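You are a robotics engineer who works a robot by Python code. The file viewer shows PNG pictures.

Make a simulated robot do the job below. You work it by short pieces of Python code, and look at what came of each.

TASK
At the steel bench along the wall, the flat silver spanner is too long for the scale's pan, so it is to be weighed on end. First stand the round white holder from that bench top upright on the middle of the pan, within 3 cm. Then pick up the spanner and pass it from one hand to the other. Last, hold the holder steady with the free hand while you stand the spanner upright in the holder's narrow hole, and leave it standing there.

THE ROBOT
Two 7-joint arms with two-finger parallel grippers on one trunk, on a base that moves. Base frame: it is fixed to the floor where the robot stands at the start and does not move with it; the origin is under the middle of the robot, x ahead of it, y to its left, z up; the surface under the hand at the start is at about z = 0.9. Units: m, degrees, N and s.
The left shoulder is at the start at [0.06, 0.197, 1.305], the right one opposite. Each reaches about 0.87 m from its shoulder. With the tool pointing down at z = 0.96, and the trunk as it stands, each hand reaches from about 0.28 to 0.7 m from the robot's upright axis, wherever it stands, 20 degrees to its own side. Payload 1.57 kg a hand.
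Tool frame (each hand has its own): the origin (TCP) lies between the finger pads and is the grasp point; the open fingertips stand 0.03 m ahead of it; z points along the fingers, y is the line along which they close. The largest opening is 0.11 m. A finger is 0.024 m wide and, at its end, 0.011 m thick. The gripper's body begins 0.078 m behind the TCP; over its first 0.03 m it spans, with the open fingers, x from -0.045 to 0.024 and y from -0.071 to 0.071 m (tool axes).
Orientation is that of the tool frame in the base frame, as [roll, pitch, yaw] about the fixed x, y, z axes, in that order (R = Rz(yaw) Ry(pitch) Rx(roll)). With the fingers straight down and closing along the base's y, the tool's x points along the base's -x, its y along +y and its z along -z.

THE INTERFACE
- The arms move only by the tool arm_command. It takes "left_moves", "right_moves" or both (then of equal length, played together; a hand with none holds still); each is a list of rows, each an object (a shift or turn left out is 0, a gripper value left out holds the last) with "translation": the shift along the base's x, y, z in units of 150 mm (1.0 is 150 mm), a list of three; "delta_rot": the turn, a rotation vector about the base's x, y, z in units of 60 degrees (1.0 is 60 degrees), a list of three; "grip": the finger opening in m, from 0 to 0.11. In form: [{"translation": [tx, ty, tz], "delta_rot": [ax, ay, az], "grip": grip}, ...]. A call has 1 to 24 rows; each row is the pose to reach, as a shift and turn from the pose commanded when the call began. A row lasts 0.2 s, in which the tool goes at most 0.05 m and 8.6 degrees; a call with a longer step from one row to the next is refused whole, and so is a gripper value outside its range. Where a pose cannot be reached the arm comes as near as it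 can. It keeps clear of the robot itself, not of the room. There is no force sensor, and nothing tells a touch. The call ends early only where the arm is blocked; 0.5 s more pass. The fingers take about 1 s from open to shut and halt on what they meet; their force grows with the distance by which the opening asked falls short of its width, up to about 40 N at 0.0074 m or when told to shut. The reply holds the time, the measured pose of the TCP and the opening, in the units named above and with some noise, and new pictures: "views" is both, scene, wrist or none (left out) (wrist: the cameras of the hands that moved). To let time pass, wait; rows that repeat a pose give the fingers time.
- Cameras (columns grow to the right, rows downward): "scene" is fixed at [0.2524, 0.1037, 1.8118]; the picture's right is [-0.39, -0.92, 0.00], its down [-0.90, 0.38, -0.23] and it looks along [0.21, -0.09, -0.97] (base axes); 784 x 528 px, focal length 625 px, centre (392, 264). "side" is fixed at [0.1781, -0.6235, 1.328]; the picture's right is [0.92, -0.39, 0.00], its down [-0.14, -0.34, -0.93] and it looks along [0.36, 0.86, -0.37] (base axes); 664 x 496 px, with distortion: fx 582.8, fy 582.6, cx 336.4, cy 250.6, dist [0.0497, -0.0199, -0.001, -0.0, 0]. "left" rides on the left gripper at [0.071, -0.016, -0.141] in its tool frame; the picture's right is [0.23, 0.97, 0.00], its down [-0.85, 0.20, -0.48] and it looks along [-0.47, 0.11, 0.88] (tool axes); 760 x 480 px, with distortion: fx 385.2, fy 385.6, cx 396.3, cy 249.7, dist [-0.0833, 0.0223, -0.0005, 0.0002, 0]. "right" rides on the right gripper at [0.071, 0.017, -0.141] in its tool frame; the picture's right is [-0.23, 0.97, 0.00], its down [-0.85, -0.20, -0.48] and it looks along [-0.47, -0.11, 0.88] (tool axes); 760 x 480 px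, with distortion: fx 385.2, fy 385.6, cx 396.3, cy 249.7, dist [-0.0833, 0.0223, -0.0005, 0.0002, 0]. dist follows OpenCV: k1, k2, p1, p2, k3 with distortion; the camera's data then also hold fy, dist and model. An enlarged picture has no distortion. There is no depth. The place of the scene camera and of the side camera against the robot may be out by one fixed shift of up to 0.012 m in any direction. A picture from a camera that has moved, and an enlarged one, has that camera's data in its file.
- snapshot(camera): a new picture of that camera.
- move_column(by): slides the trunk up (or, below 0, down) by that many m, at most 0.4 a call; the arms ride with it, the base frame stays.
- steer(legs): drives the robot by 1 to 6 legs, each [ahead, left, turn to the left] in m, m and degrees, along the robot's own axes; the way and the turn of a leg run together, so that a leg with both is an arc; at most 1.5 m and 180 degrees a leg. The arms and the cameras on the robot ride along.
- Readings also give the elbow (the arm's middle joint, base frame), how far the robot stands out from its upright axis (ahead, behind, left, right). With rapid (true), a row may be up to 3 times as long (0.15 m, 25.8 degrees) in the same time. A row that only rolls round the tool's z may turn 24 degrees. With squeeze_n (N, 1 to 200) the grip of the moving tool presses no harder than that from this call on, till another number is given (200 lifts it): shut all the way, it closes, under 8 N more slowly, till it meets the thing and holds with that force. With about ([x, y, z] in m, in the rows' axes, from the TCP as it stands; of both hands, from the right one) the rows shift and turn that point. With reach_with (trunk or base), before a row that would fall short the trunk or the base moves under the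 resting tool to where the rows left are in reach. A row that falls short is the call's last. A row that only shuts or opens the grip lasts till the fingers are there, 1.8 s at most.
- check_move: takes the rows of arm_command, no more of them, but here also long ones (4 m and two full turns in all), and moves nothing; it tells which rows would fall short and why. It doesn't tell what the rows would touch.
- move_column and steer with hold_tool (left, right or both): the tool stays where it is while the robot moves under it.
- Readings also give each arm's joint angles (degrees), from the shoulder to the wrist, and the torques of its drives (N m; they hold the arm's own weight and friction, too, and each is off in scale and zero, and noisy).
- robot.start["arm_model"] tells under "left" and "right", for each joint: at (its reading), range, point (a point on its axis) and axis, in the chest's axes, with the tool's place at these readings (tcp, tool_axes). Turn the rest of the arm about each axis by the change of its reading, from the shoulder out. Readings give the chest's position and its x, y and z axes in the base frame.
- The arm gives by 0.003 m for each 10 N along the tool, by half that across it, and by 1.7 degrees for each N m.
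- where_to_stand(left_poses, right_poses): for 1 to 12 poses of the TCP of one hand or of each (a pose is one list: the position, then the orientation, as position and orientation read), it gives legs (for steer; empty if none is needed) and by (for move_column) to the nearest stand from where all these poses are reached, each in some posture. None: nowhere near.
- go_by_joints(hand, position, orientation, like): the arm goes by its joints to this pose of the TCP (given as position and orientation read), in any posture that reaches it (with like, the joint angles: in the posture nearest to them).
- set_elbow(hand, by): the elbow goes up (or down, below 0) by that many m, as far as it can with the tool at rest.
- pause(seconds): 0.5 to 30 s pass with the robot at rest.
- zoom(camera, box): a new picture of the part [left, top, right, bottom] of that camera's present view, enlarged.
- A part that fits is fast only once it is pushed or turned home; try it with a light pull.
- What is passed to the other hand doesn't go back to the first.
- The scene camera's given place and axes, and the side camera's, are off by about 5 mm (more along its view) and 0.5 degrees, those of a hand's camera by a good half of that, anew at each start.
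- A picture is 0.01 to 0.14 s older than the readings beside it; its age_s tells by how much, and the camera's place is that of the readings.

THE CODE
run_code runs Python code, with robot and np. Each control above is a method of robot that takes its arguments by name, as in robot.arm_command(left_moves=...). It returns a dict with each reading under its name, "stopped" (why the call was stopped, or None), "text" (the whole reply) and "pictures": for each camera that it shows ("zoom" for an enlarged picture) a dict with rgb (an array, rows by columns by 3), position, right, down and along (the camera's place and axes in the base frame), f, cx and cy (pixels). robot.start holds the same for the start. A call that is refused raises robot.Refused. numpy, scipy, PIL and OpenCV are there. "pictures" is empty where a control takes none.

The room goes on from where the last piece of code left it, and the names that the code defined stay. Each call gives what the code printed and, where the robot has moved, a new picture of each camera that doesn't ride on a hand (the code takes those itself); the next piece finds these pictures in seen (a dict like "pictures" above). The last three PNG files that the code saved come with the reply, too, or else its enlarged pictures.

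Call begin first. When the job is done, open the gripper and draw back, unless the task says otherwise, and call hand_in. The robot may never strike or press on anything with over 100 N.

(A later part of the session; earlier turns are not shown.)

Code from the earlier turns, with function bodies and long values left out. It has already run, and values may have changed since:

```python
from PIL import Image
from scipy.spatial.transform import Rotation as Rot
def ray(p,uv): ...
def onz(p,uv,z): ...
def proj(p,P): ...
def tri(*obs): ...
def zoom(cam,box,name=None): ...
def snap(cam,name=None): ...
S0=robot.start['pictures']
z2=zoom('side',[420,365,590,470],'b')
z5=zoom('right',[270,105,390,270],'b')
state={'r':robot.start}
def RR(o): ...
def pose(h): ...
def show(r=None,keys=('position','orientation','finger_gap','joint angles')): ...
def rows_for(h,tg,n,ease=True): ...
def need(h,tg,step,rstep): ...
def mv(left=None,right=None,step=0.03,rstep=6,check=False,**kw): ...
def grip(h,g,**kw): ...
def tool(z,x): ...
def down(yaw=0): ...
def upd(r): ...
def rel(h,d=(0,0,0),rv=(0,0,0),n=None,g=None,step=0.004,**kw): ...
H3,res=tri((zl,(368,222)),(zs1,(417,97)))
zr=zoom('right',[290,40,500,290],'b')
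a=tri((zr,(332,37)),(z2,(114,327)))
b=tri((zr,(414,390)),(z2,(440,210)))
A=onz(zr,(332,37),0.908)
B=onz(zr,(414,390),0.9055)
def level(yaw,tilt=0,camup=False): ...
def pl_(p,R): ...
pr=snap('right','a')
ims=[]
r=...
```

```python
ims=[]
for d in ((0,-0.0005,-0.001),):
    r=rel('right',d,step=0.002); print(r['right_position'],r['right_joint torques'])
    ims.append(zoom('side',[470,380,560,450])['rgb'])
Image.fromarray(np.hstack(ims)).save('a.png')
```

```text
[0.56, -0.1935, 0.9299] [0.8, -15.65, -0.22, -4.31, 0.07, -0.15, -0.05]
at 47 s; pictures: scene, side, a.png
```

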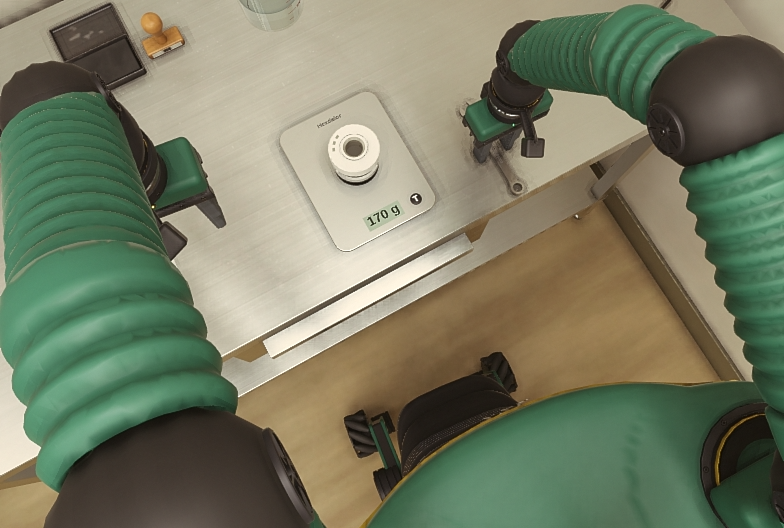

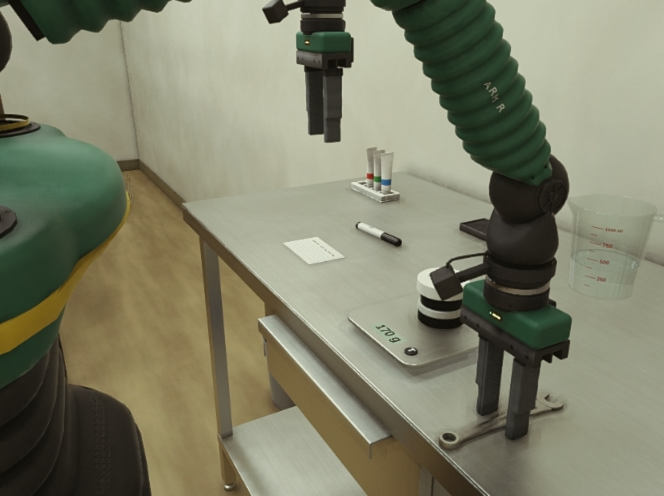

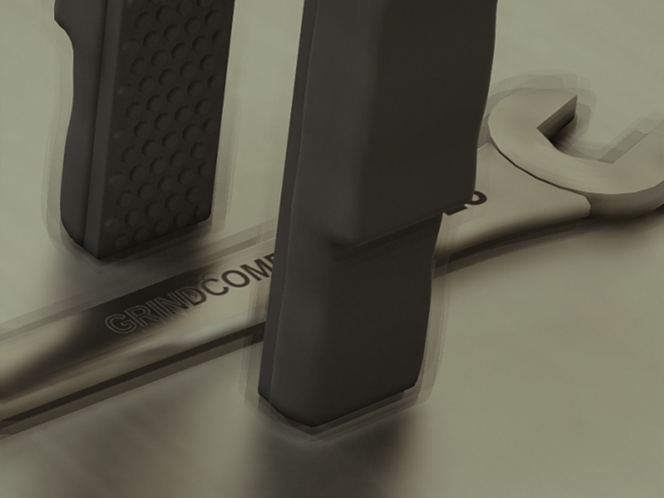

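```python
r=rel('right',(0,0,0.0005))
r=grip('right',0.02); r=grip('right',0.0,squeeze_n=200); show(); print(r['right_joint torques'])
pr0=snap('right','a'); Pg=pose('right')
r=rel('right',(0,0,0.015),step=0.003); show()
r=upd(robot.pause(seconds=1)); print(r['right_finger_gap'])
pr=snap('right','b'); z=zoom('side',[425,355,585,465],'c')
```

```text
t 48.6 stopped None
  left [0.5214, 0.237, 1.1797] [-179.9, 0.1, 179.6] 0.0598 [-1.9, 28.7, -9.3, 94.3, 5.4, 57.2, -9.5]
  right [0.5598, -0.193, 0.93] [179.9, 0.0, -175.4] 0.0126 [-2.4, 63.6, -2.8, 82.4, 4.4, 34.0, -7.0]
[0.44, -16.52, -0.23, -3.59, 0.07, 0.04, -0.05]
t 49.9 stopped None
  left [0.5215, 0.2369, 1.1797] [-179.9, 0.1, 179.6] 0.0598 [-1.9, 28.6, -9.3, 94.3, 5.4, 57.2, -9.6]
  right [0.561, -0.1934, 0.9452] [-180.0, -0.1, -175.5] 0.0126 [-2.4, 61.4, -2.8, 83.6, 4.3, 35.1, -7.0]
0.0126
at 51 s; pictures: scene, side, a.png, b.png, c.png
```

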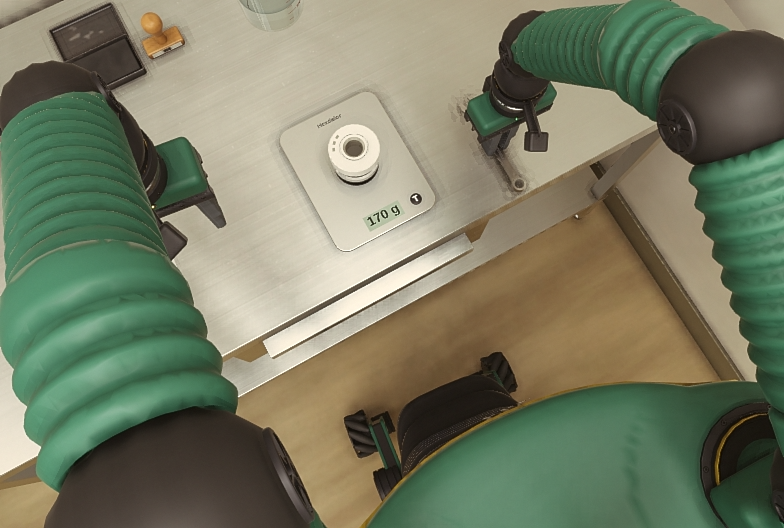

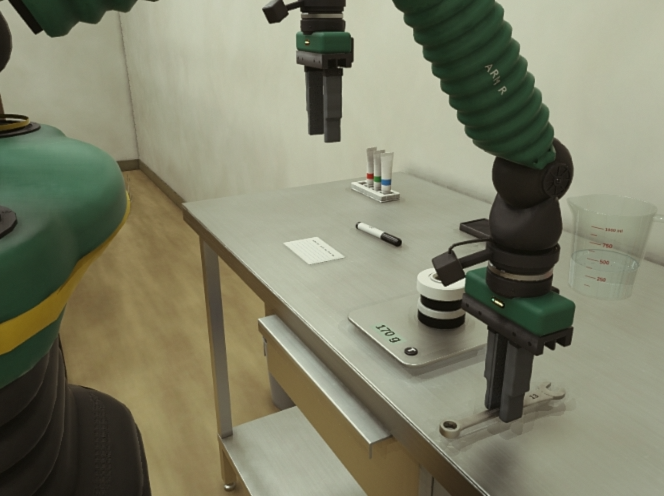

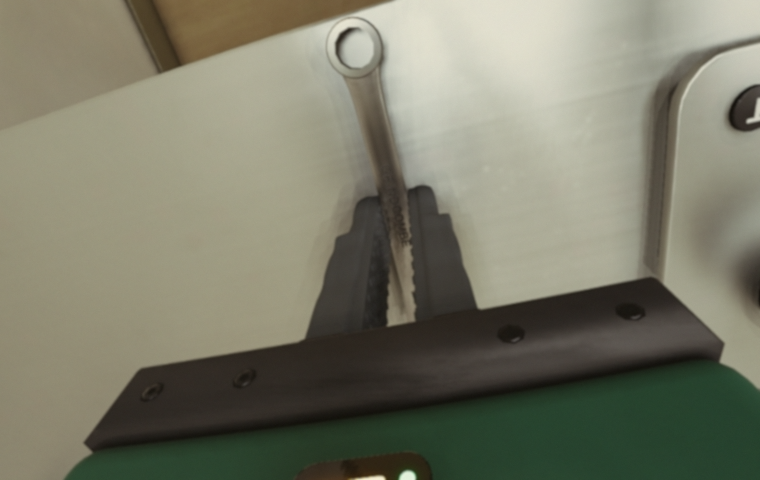

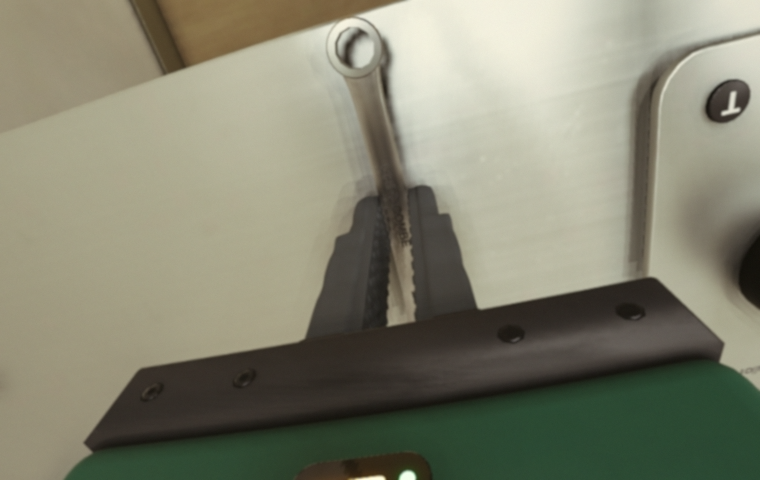

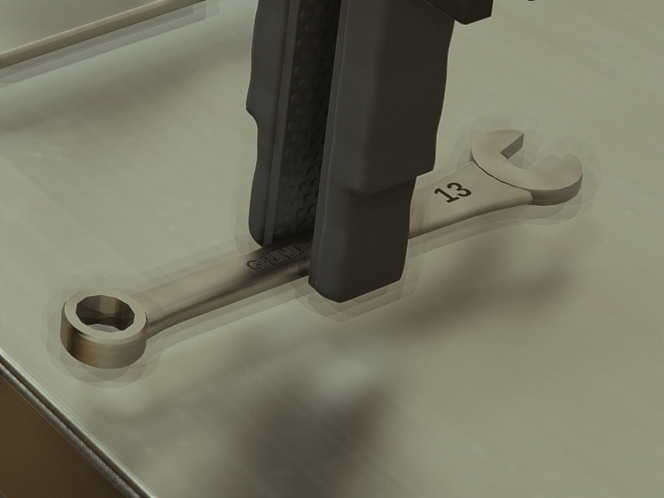

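```python
from scipy.spatial.transform import Slerp
r=mv(right=([0.56,-0.193,1.04],None,None),step=0.012); print(r['right_finger_gap'])
Rh=level(45); sp=np.array([0.55,-0.13,1.04]); ph=sp-0.026*Rh.apply([0,0,1])
mv(right=(ph,Rh,None),check=True)
p0,R0=pose('right'); sl=Slerp([0,1],Rot.concatenate([R0,Rh]))
for s in (1/3,2/3,1):
    if state['r']['right_finger_gap']<0.01: print('LOST');break
    r=mv(right=(p0+(ph-p0)*s,sl(s),None),step=0.01,rstep=3); print(r['right_position'],r['right_finger_gap'],r['right_joint angles'],r['right_elbow'])
    if r['stopped']: break
show(); pr=snap('right','b')
```

```text
0.0126
every row is in reach
[0.5494, -0.1773, 1.0407] 0.0126 [31.9, 44.6, 30.2, 116.7, 6.8, -0.6, -35.9] [0.2736, -0.3068, 1.5024]
[0.5415, -0.1614, 1.0393] 0.0126 [68.0, 78.1, 54.3, 124.5, -27.2, -18.0, -54.5] [0.2034, -0.4722, 1.3489]
[0.5315, -0.1497, 1.0414] 0.0126 [99.6, 136.3, 67.9, 110.2, -50.7, 24.9, -89.8] [0.0595, -0.4057, 1.0681]
t 61.5 stopped None
  left [0.5209, 0.2369, 1.18] [-179.9, 0.1, 179.6] 0.0598 [-1.9, 28.6, -9.3, 93.7, 5.4, 57.9, -9.5]
  right [0.5315, -0.1497, 1.0414] [-85.2, 89.6, -40.3] 0.0126 [99.6, 136.3, 67.9, 110.2, -50.7, 24.9, -89.8]
at 62 s; pictures: scene, side, b.png
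```

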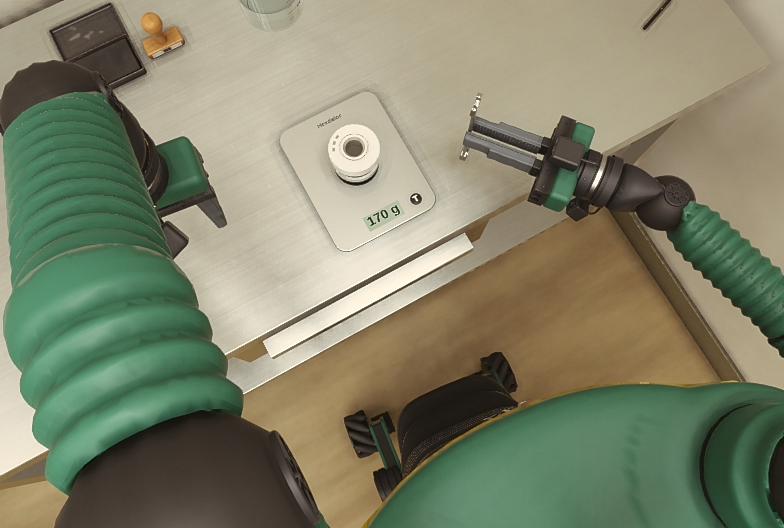

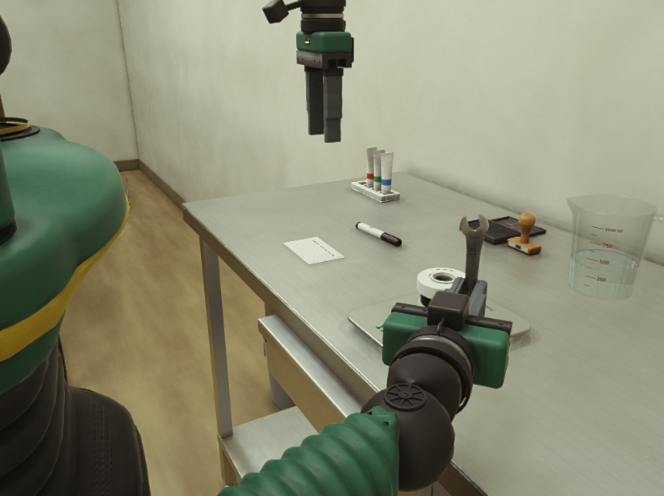

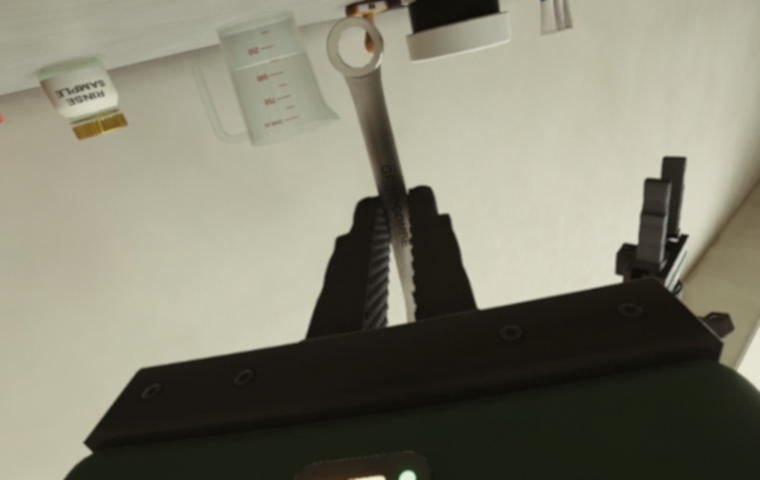

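```python
za=zoom('side',[440,205,520,295],'a'); zb=zoom('scene',[430,85,530,170],'b')
pR,RRr=pose('right')
def spn(t): return pR+RRr.apply(t)
jaw=spn([-0.0755,0,0.0265]); ring=spn([0.073,0,0.0255]); print(jaw,ring)
print(proj(za,[jaw,ring]),proj(zb,[jaw,ring]))
Lh=down(-45)
mv(left=([jaw[0],jaw[1],1.20],Lh,None),check=True)
mv(left=([jaw[0],jaw[1],1.13],Lh,None),check=True)
```

```text
[ 0.5499 -0.1307  1.1169] [ 0.55   -0.132   0.9684]
[[309.0329 114.4942]
 [251.3118 774.2968]] [[358.5731 124.0222]
 [281.9273 427.3271]]
every row is in reach
every row is in reach
at 62 s; pictures: scene, side, a.png, b.png
```

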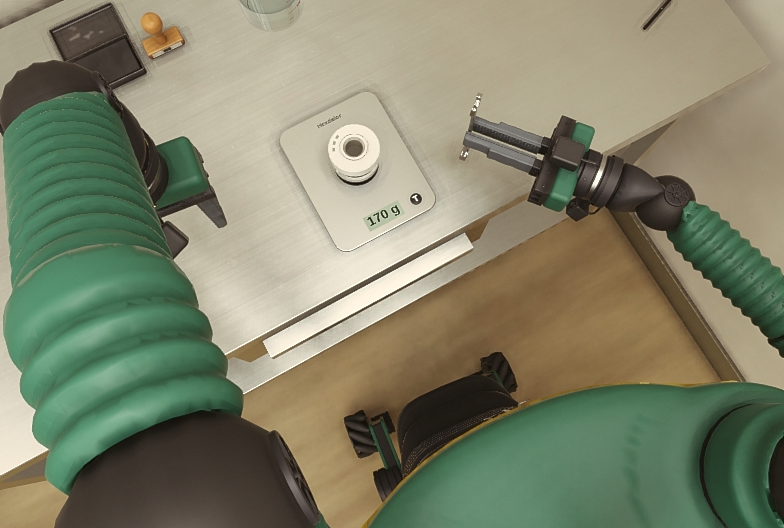

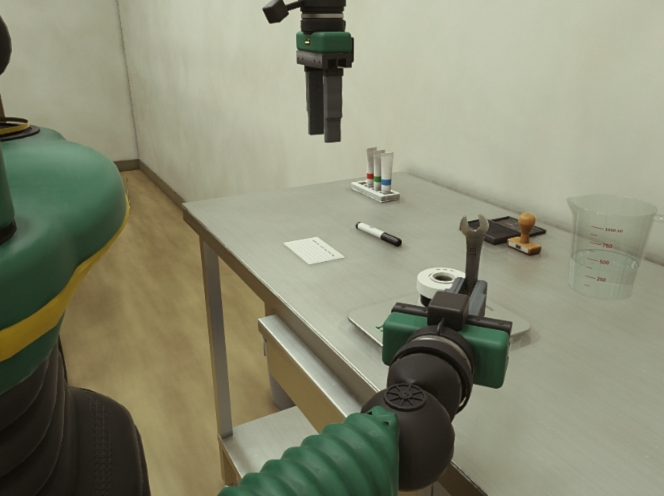

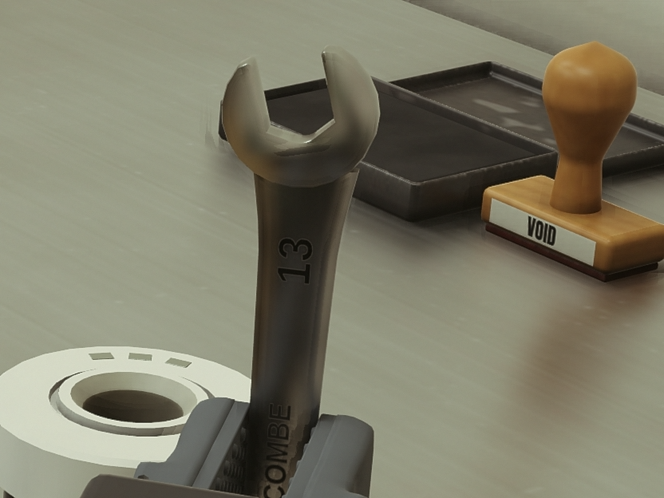

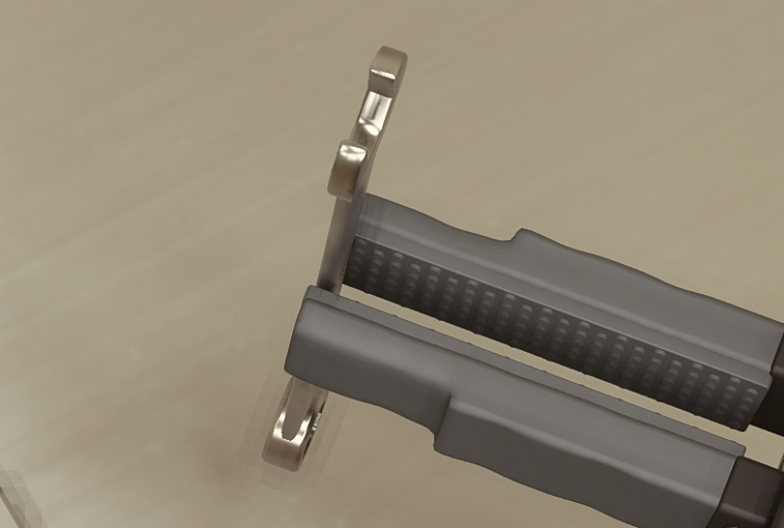

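```python
J,res=tri((za,(300,118)),(zb,(367,125))); print(J,res)
r=mv(left=([0.549,-0.130,1.185],Lh,0.04),step=0.025,rstep=4); show()
pl=snap('left','a'); zl=zoom('left',[300,100,500,280],'b')
pR,RRr=pose('right');jaw=spn([-0.0755,0,0.0265]); ring=spn([0.073,0,0.0255]); print(jaw,ring, proj(zl,[jaw,ring]))
print(r['chest position'])
```

```text
[ 0.5481 -0.1315  1.1171] [0.0009, 0.0009]
t 65.5 stopped None
  left [0.5474, -0.13, 1.1832] [-179.7, -0.3, 135.4] 0.04 [-27.4, 55.4, 15.9, 46.6, -13.0, 79.5, -5.6]
  right [0.5312, -0.1502, 1.0414] [-96.3, 89.7, -51.2] 0.0126 [99.7, 136.5, 67.6, 110.1, -50.8, 24.9, -90.1]
[ 0.5497 -0.1311  1.1169] [ 0.5494 -0.1324  0.9684] [[377.0169 246.7584]
 [372.9635 101.2277]]
[0.0034, -0.0032, 1.302]
at 66 s; pictures: scene, side, a.png, b.png
```

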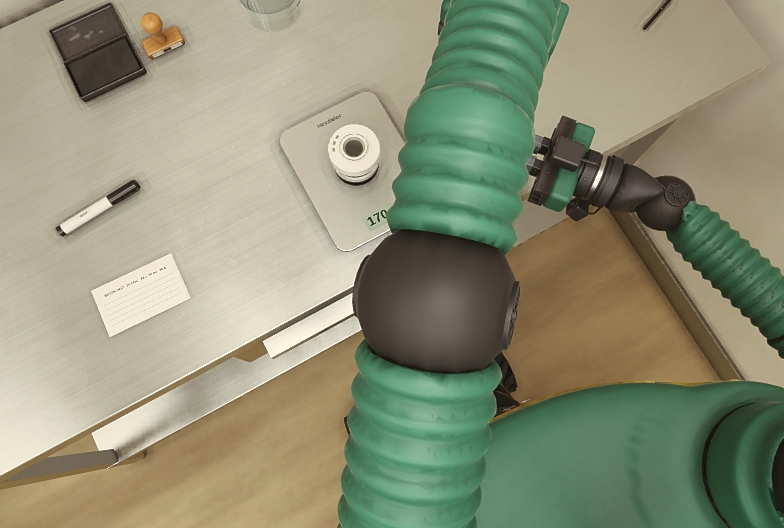

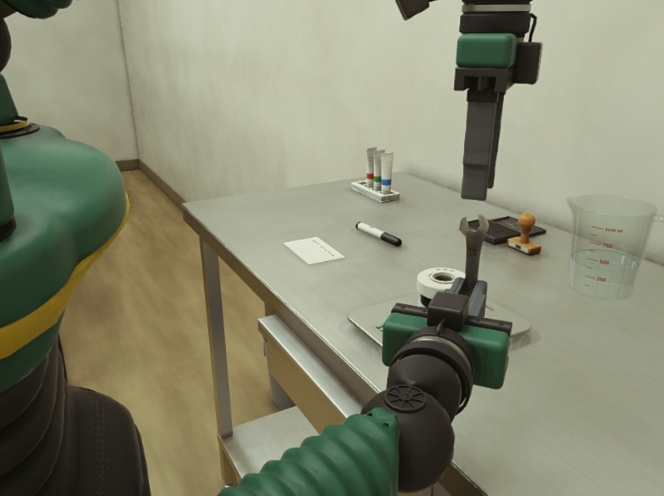

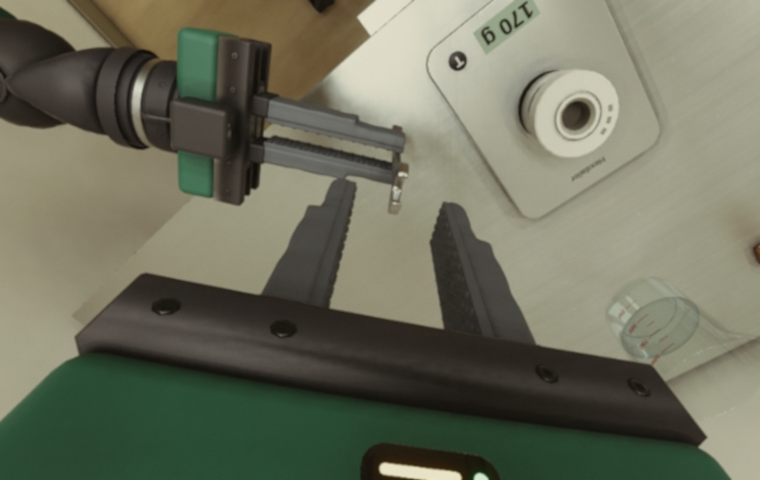

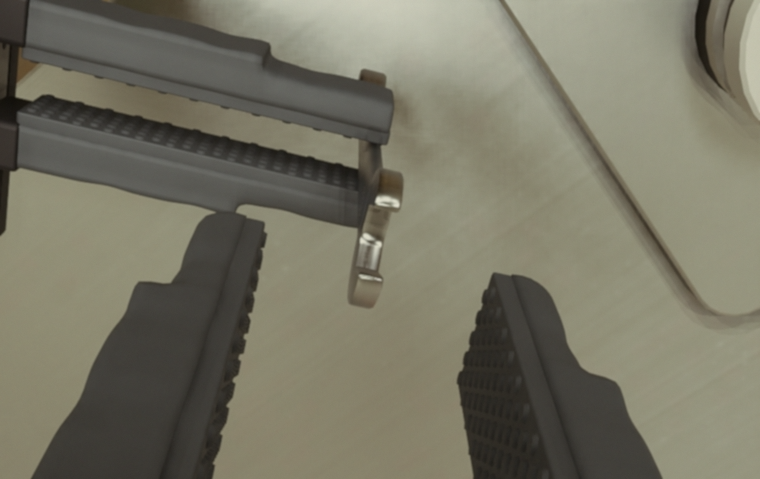

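```python
r=mv(left=([0.5488,-0.1308,1.122],Lh,0.03),step=0.008); show()
pl=snap('left'); zl=zoom('left',[310,120,490,300],'a'); za=zoom('side',[430,180,530,300],'b')
pL,RL=pose('left');pR,RRr=pose('right');jaw=spn([-0.0755,0,0.0265])
print('jaw in left tool',RL.inv().apply(jaw-pL), 'right z in left tool',RL.inv().apply(RRr.apply([0,0,1])),'axis',RL.inv().apply(RRr.apply([1,0,0])))
print(proj(zl,[jaw,pL+RL.apply([0,0,0.005])]))
```

```text
t 67.4 stopped None
  left [0.5493, -0.1302, 1.1235] [179.9, 0.0, 134.7] 0.0295 [-27.1, 58.6, 15.1, 51.7, -13.7, 70.8, -5.5]
  right [0.5313, -0.1502, 1.0413] [-99.1, 89.8, -54.2] 0.0126 [99.7, 136.4, 67.6, 110.1, -50.8, 24.9, -90.1]
jaw in left tool [-0.0012 -0.0003  0.0067] right z in left tool [0.0035 1.     0.0023] axis [-0.0034 -0.0023  1.    ]
[[362.6125 308.0299]
 [366.2963 306.6998]]
at 67 s; pictures: scene, side, a.png, b.png
```

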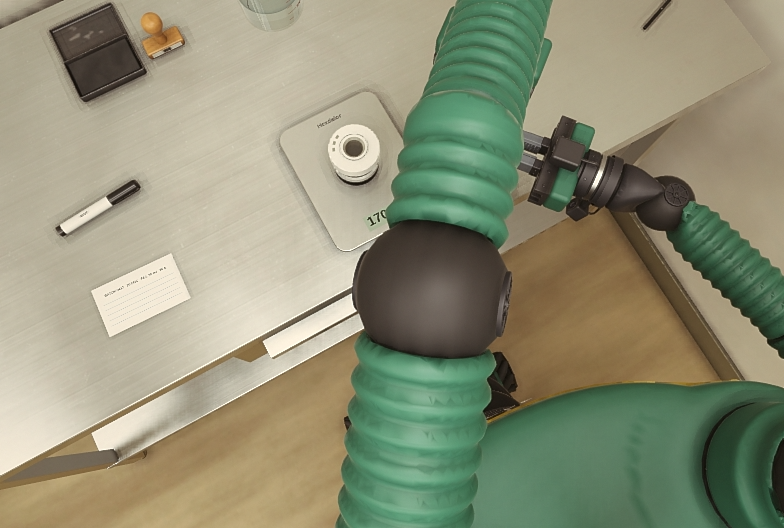

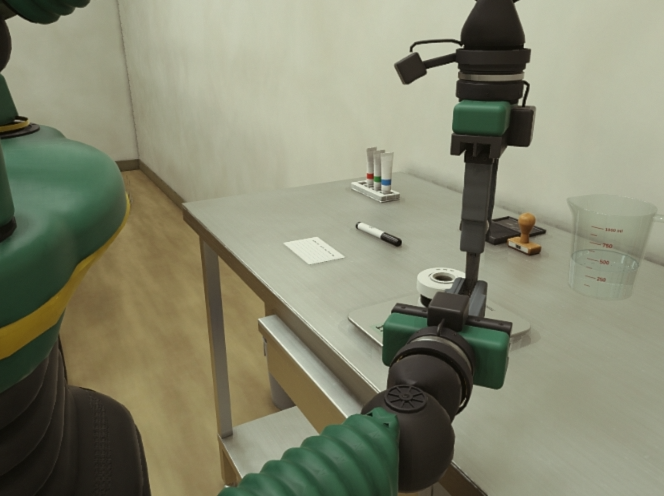

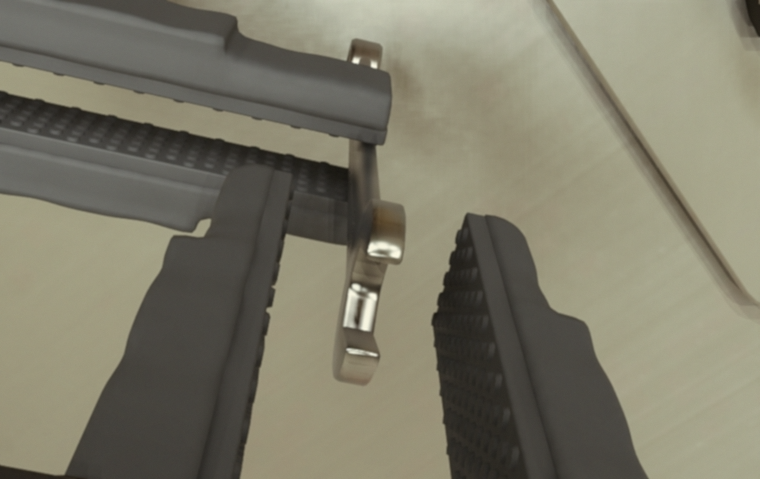

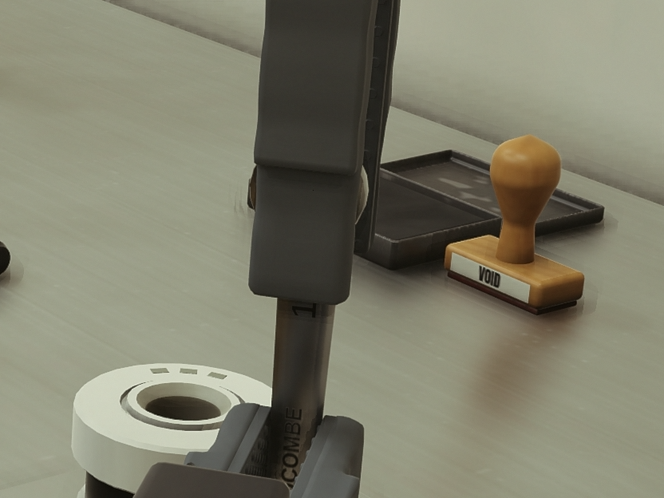

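```python
r=grip('left',0.012); r=grip('left',0.0,squeeze_n=200); r=upd(robot.pause(seconds=0.5)); show()
print(r['left_joint torques'],r['right_joint torques'])
zl=zoom('left',[310,120,490,300],'a'); pr=snap('right','b')
```

```text
t 69.2 stopped None
  left [0.5506, -0.1315, 1.1238] [-179.9, -0.1, 134.8] 0.0053 [-27.1, 58.8, 15.2, 51.4, -13.5, 71.1, -5.6]
  right [0.5312, -0.1499, 1.0415] [-81.5, 89.8, -36.6] 0.0126 [99.7, 136.6, 67.6, 110.1, -50.7, 24.9, -90.1]
[0.46, -18.66, 0.56, -6.88, -0.27, 0.03, -0.07] [0.52, -5.16, 5.51, 6.15, 0.62, -0.05, -0.06]
at 69 s; pictures: scene, side, a.png, b.png
```

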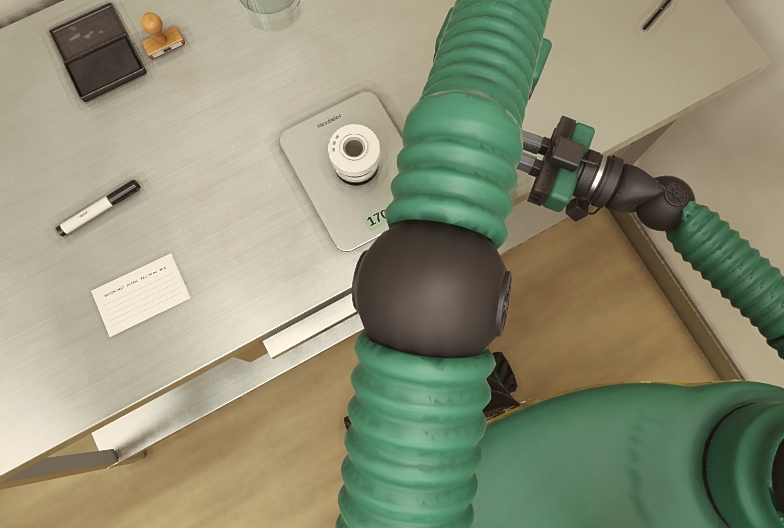

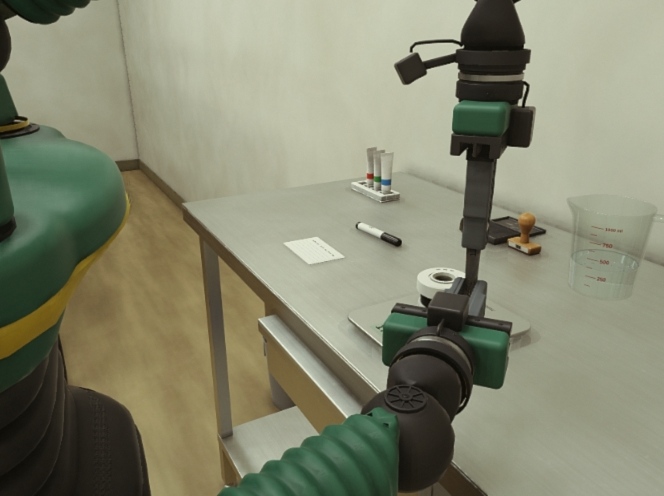

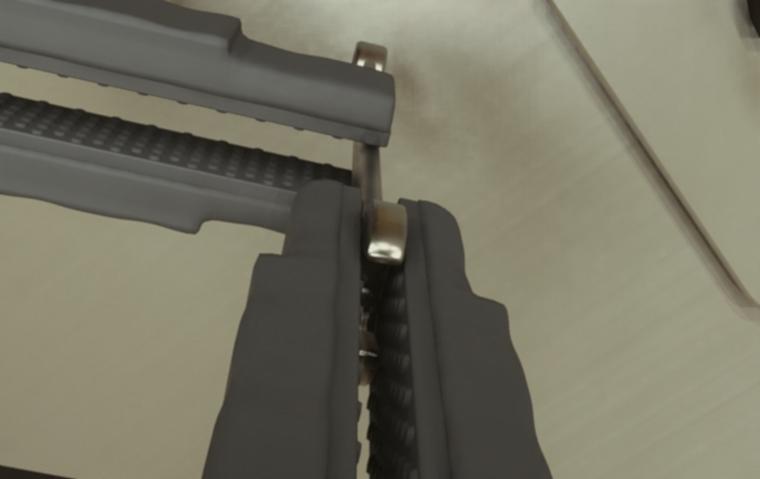

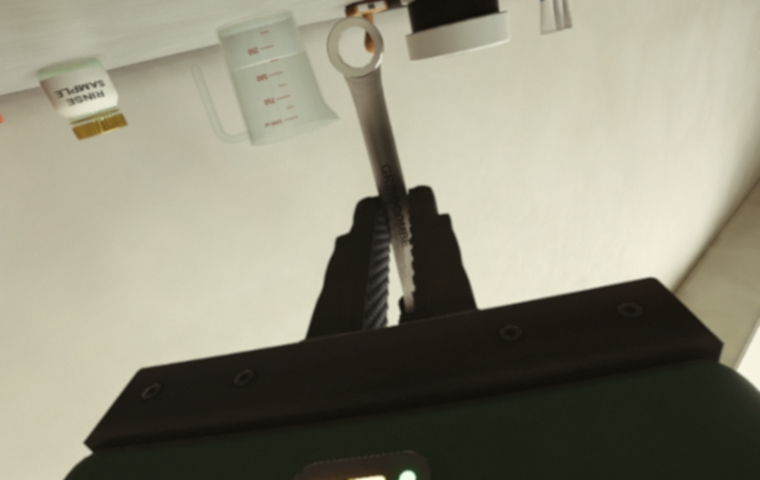

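```python
r=grip('right',0.06); print(r['left_finger_gap'])
pR,RRr=pose('right')
r=mv(right=(pR-0.07*RRr.apply([0,0,1]),None,None),step=0.012); show()
pr=snap('right','a'); zl=zoom('left',[340,100,460,220],'b'); pl=snap('left','c')
```

```text
0.0053
t 71.7 stopped None
  left [0.5506, -0.1314, 1.1221] [179.9, 0.0, 134.9] 0.0053 [-27.2, 58.8, 15.1, 51.4, -13.7, 71.0, -5.5]
  right [0.4821, -0.1976, 1.038] [-70.0, 89.8, -25.2] 0.0594 [114.2, 133.3, 62.4, 113.5, -46.6, 33.6, -94.1]
at 72 s; pictures: scene, side, a.png, b.png, c.png
```

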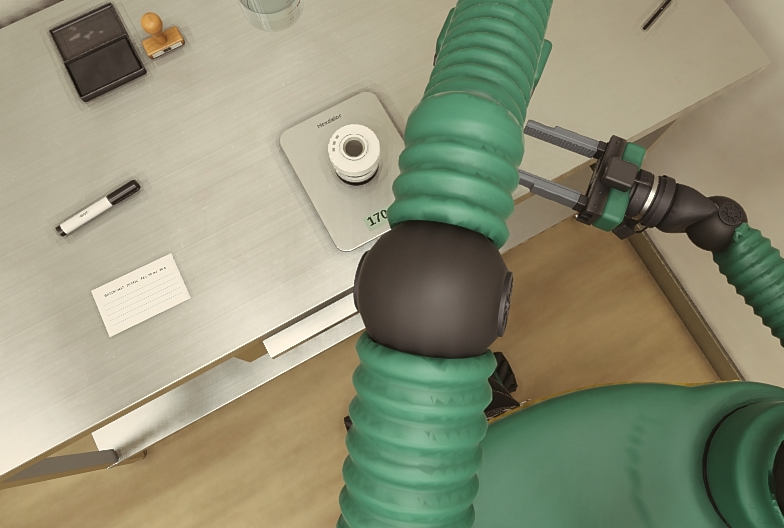

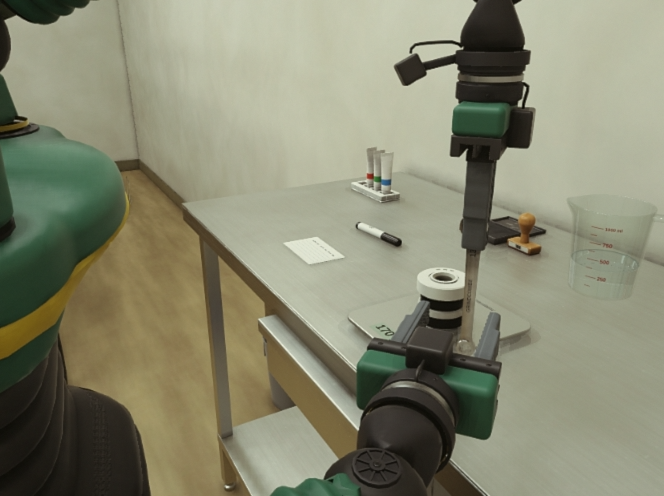

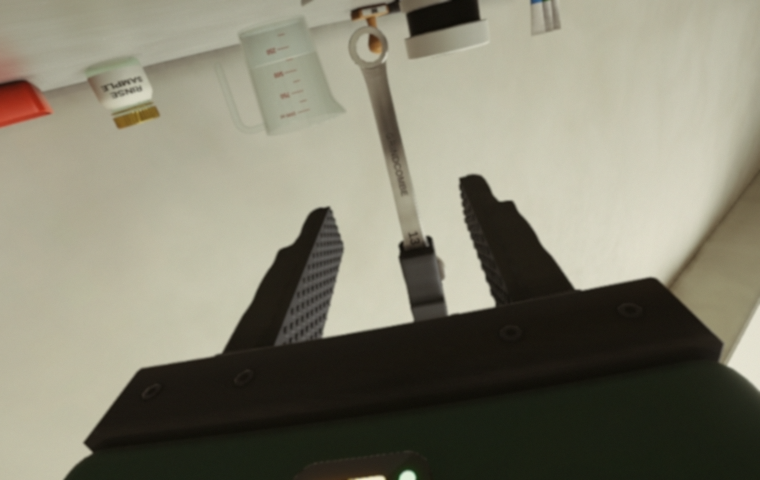

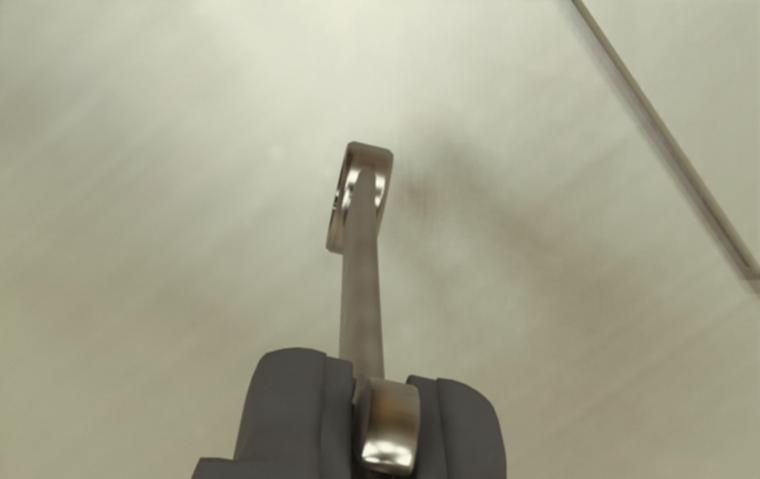

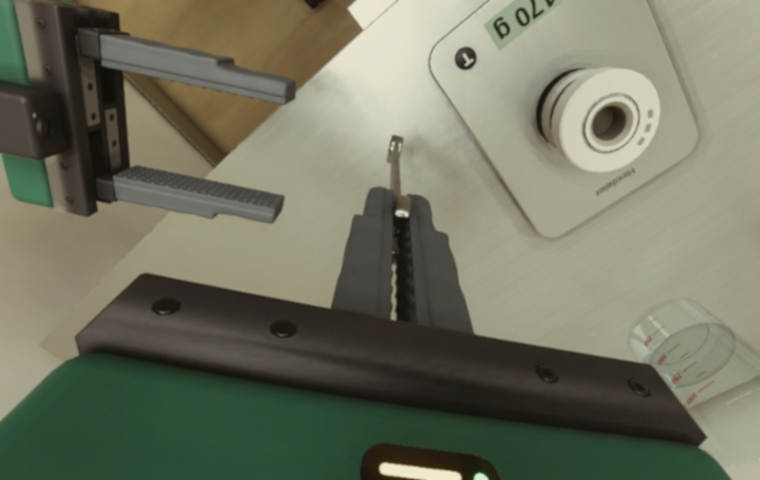

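```python
X,res=tri((zl,(360,198)),(pr,(368,46))); pL,RL=pose('left'); ringT=RL.inv().apply(X-pL); print(X,res,ringT)
print('wall',onz(S0['scene'],(610,215),0),onz(S0['scene'],(715,380),0))
r=mv(left=([0.5506,-0.1314,1.19],None,None),step=0.012); print(r['left_finger_gap'])
for tg,yw in (([0.565,-0.06,1.19],-30),([0.58,0.01,1.19],-15),([0.595,0.09,1.19],0)):
    if state['r']['left_finger_gap']<0.003: print('LOST');break
    r=mv(left=(tg,down(yw),None),step=0.012,rstep=3); print(r['left_position'],r['left_finger_gap'])
show(); zl2=zoom('left',[340,100,460,220],'b')
```

```text
[ 0.5483 -0.1321  0.9646] [0.0004, 0.0004] [ 0.0011 -0.0024  0.1575]
wall [ 0.5357 -0.7339  0.    ] [-0.0197 -0.7817  0.    ]
0.0053
[0.565, -0.0601, 1.189] 0.0053
[0.5791, 0.0102, 1.1887] 0.0053
[0.5963, 0.0889, 1.1913] 0.0053
t 78.9 stopped None
  left [0.5963, 0.0889, 1.1913] [-179.7, 0.2, -179.8] 0.0053 [-6.6, 43.5, 8.0, 66.3, -5.6, 70.2, 14.5]
  right [0.4812, -0.1993, 1.0394] [-67.4, 89.8, -22.6] 0.0594 [114.3, 133.4, 62.5, 113.2, -46.5, 34.0, -94.3]
at 79 s; pictures: scene, side, b.png
```

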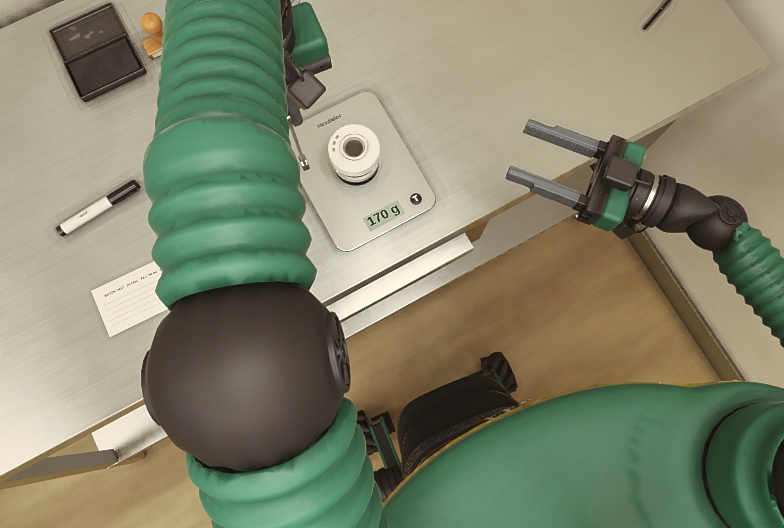

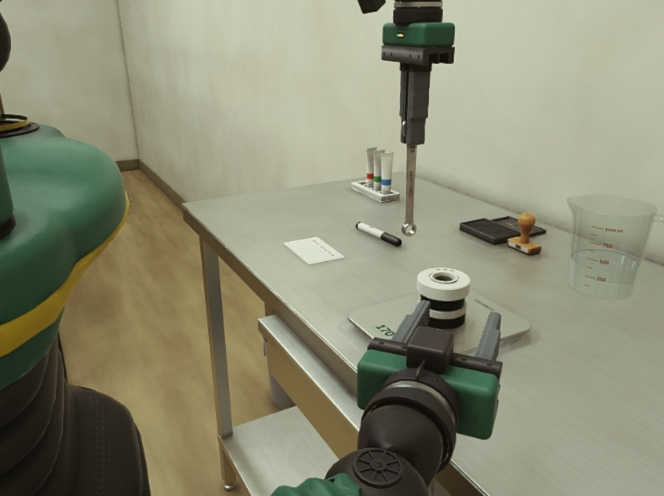

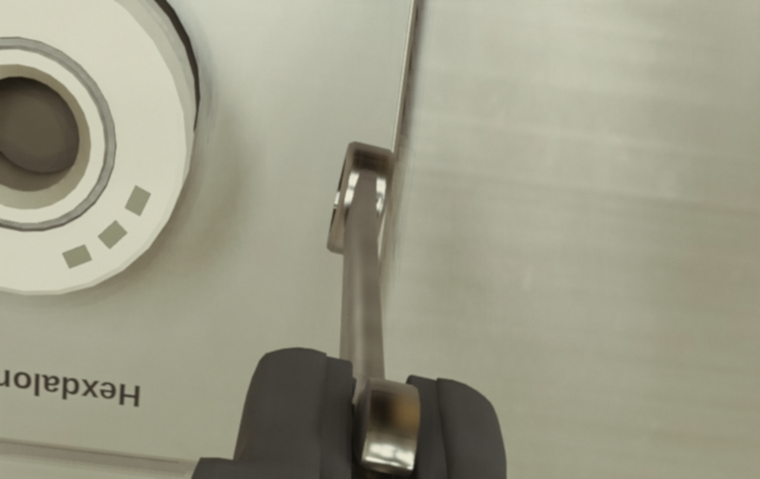

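```python
YAW,TILT=85,18
Rd=level(YAW,TILT,False); Ru=level(YAW,TILT,True); zt=Ru.apply([0,0,1])
pw=np.array([0.585,-0.16,1.07])
mv(right=(pw,Rd,None),check=True)
r=mv(right=(pw,Rd,None),step=0.02,rstep=4); show(); print(r['right_elbow']); print([l for l in r['text'].split('\n') if 'allow' in l])
```

```text
every row is in reach
t 81.7 stopped None
  left [0.5962, 0.0887, 1.1914] [-179.7, 0.3, -179.9] 0.0053 [-6.6, 43.2, 8.0, 66.7, -5.6, 70.0, 14.5]
  right [0.5855, -0.1586, 1.07] [178.9, 72.0, -95.8] 0.0594 [54.8, 110.2, 91.4, 65.2, -35.8, 72.6, -91.8]
[0.2588, -0.4142, 1.1983]
["right joints allow a turn about the tool's z of: [300.0, -90.0]"]
at 82 s; pictures: scene, side
```

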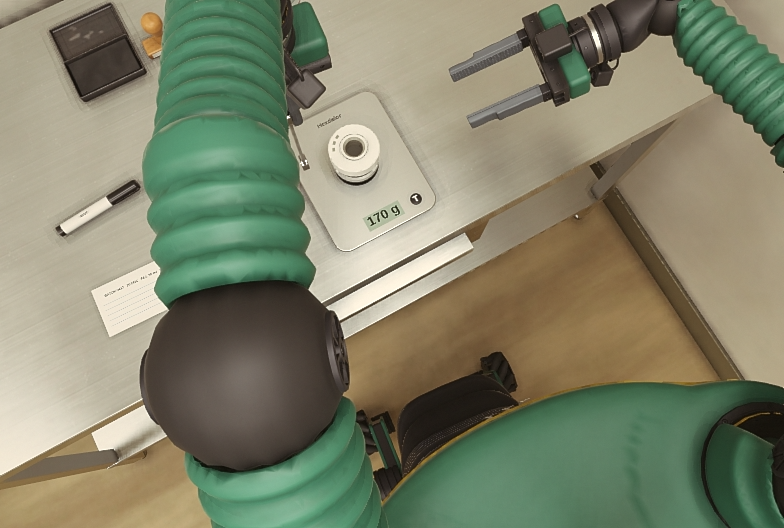

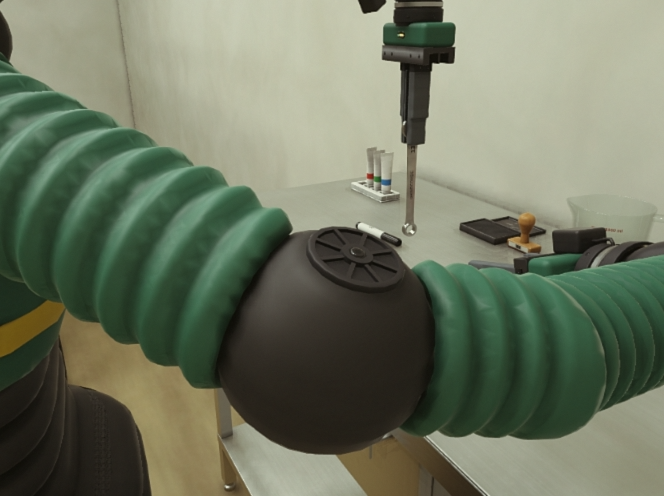

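```python
r=mv(right=(pw,Rd*Rot.from_euler('z',90,degrees=True),None),rstep=6)
r=mv(right=(pw,Ru,0.11),rstep=6); show()
Hc=np.array([H3[0],H3[1],0.972]); pg=Hc-0.004*zt
mv(right=(pg-0.09*zt,Ru,None),check=True)
r=mv(right=(pg-0.09*zt,Ru,0.11),step=0.015); show(); print(r['right_elbow'])
pr=snap('right','a'); print(proj(pr,[H3]))
```

```text
t 89.2 stopped None
  left [0.5963, 0.0884, 1.1911] [-179.7, 0.2, -179.9] 0.0053 [-6.6, 43.3, 8.0, 66.9, -5.6, 69.8, 14.5]
  right [0.5867, -0.1596, 1.071] [179.4, -72.1, 86.0] 0.1101 [49.4, 90.5, 59.3, 64.8, 4.8, 67.1, 66.4]
every row is in reach
t 91.2 stopped None
  left [0.5964, 0.0887, 1.191] [-179.7, 0.2, -179.9] 0.0053 [-6.7, 43.3, 8.0, 66.9, -5.6, 69.8, 14.6]
  right [0.6037, -0.075, 1.0008] [-179.7, -71.9, 84.5] 0.1101 [38.0, 99.4, 58.2, 57.7, 5.8, 59.7, 63.2]
[0.3181, -0.3579, 1.2357]
[[390.5646 151.4544]]
at 91 s; pictures: scene, side, a.png
```

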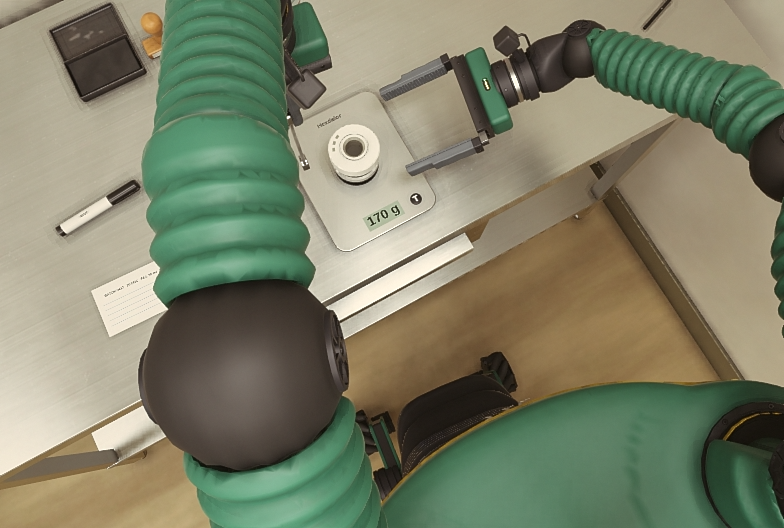

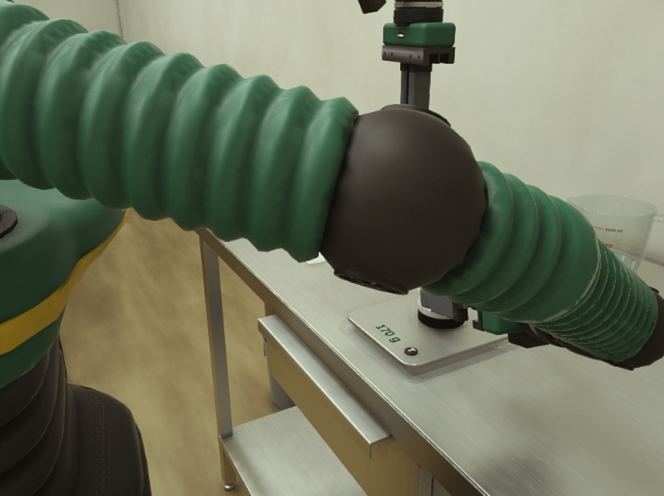

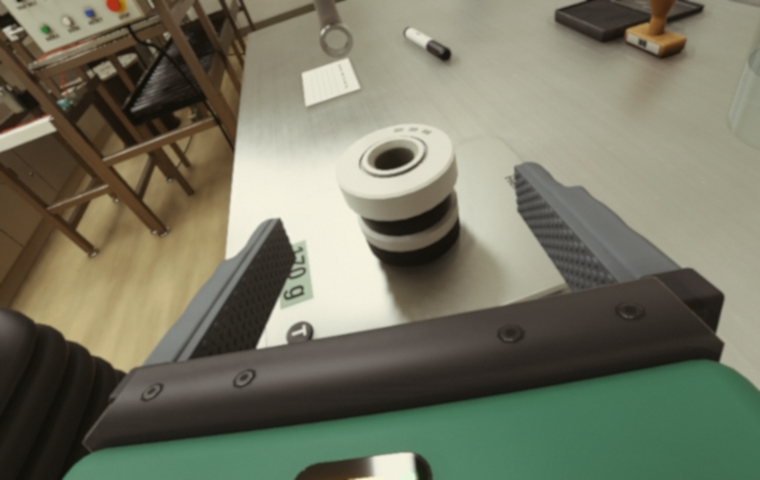

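```python
r=upd(robot.set_elbow(hand='right',by=0.14)); show(); print(r['right_elbow'])
pr=snap('right'); zr=zoom('right',[320,100,470,230]); 
print(onz(pr,(393,155),0.9845))
r=mv(right=(pg,Ru,0.11),step=0.01); show(); print(r['right_elbow'])
pr=snap('right','a'); zsc=zoom('scene',[290,90,440,220],'b')
```

```text
t 92.9 stopped None
  left [0.5966, 0.0894, 1.1914] [-179.7, 0.2, -179.9] 0.0053 [-7.0, 43.1, 7.6, 66.6, -5.2, 70.2, 14.4]
  right [0.6042, -0.0736, 1.0011] [-179.9, -71.7, 84.7] 0.1101 [15.3, 83.9, 7.1, 58.6, 66.9, 75.9, 39.3]
[0.3645, -0.2786, 1.302]
[0.6135 0.0129 0.9845]
t 95.3 stopped None
  left [0.5963, 0.0892, 1.191] [-179.7, 0.2, -179.9] 0.0053 [-7.0, 43.1, 7.6, 66.8, -5.2, 70.1, 14.4]
  right [0.609, 0.0087, 0.9722] [-180.0, -72.2, 84.8] 0.1101 [8.3, 89.4, 11.4, 54.2, 69.3, 68.8, 40.1]
[0.3695, -0.2382, 1.2734]
at 95 s; pictures: scene, side, a.png, b.png
```

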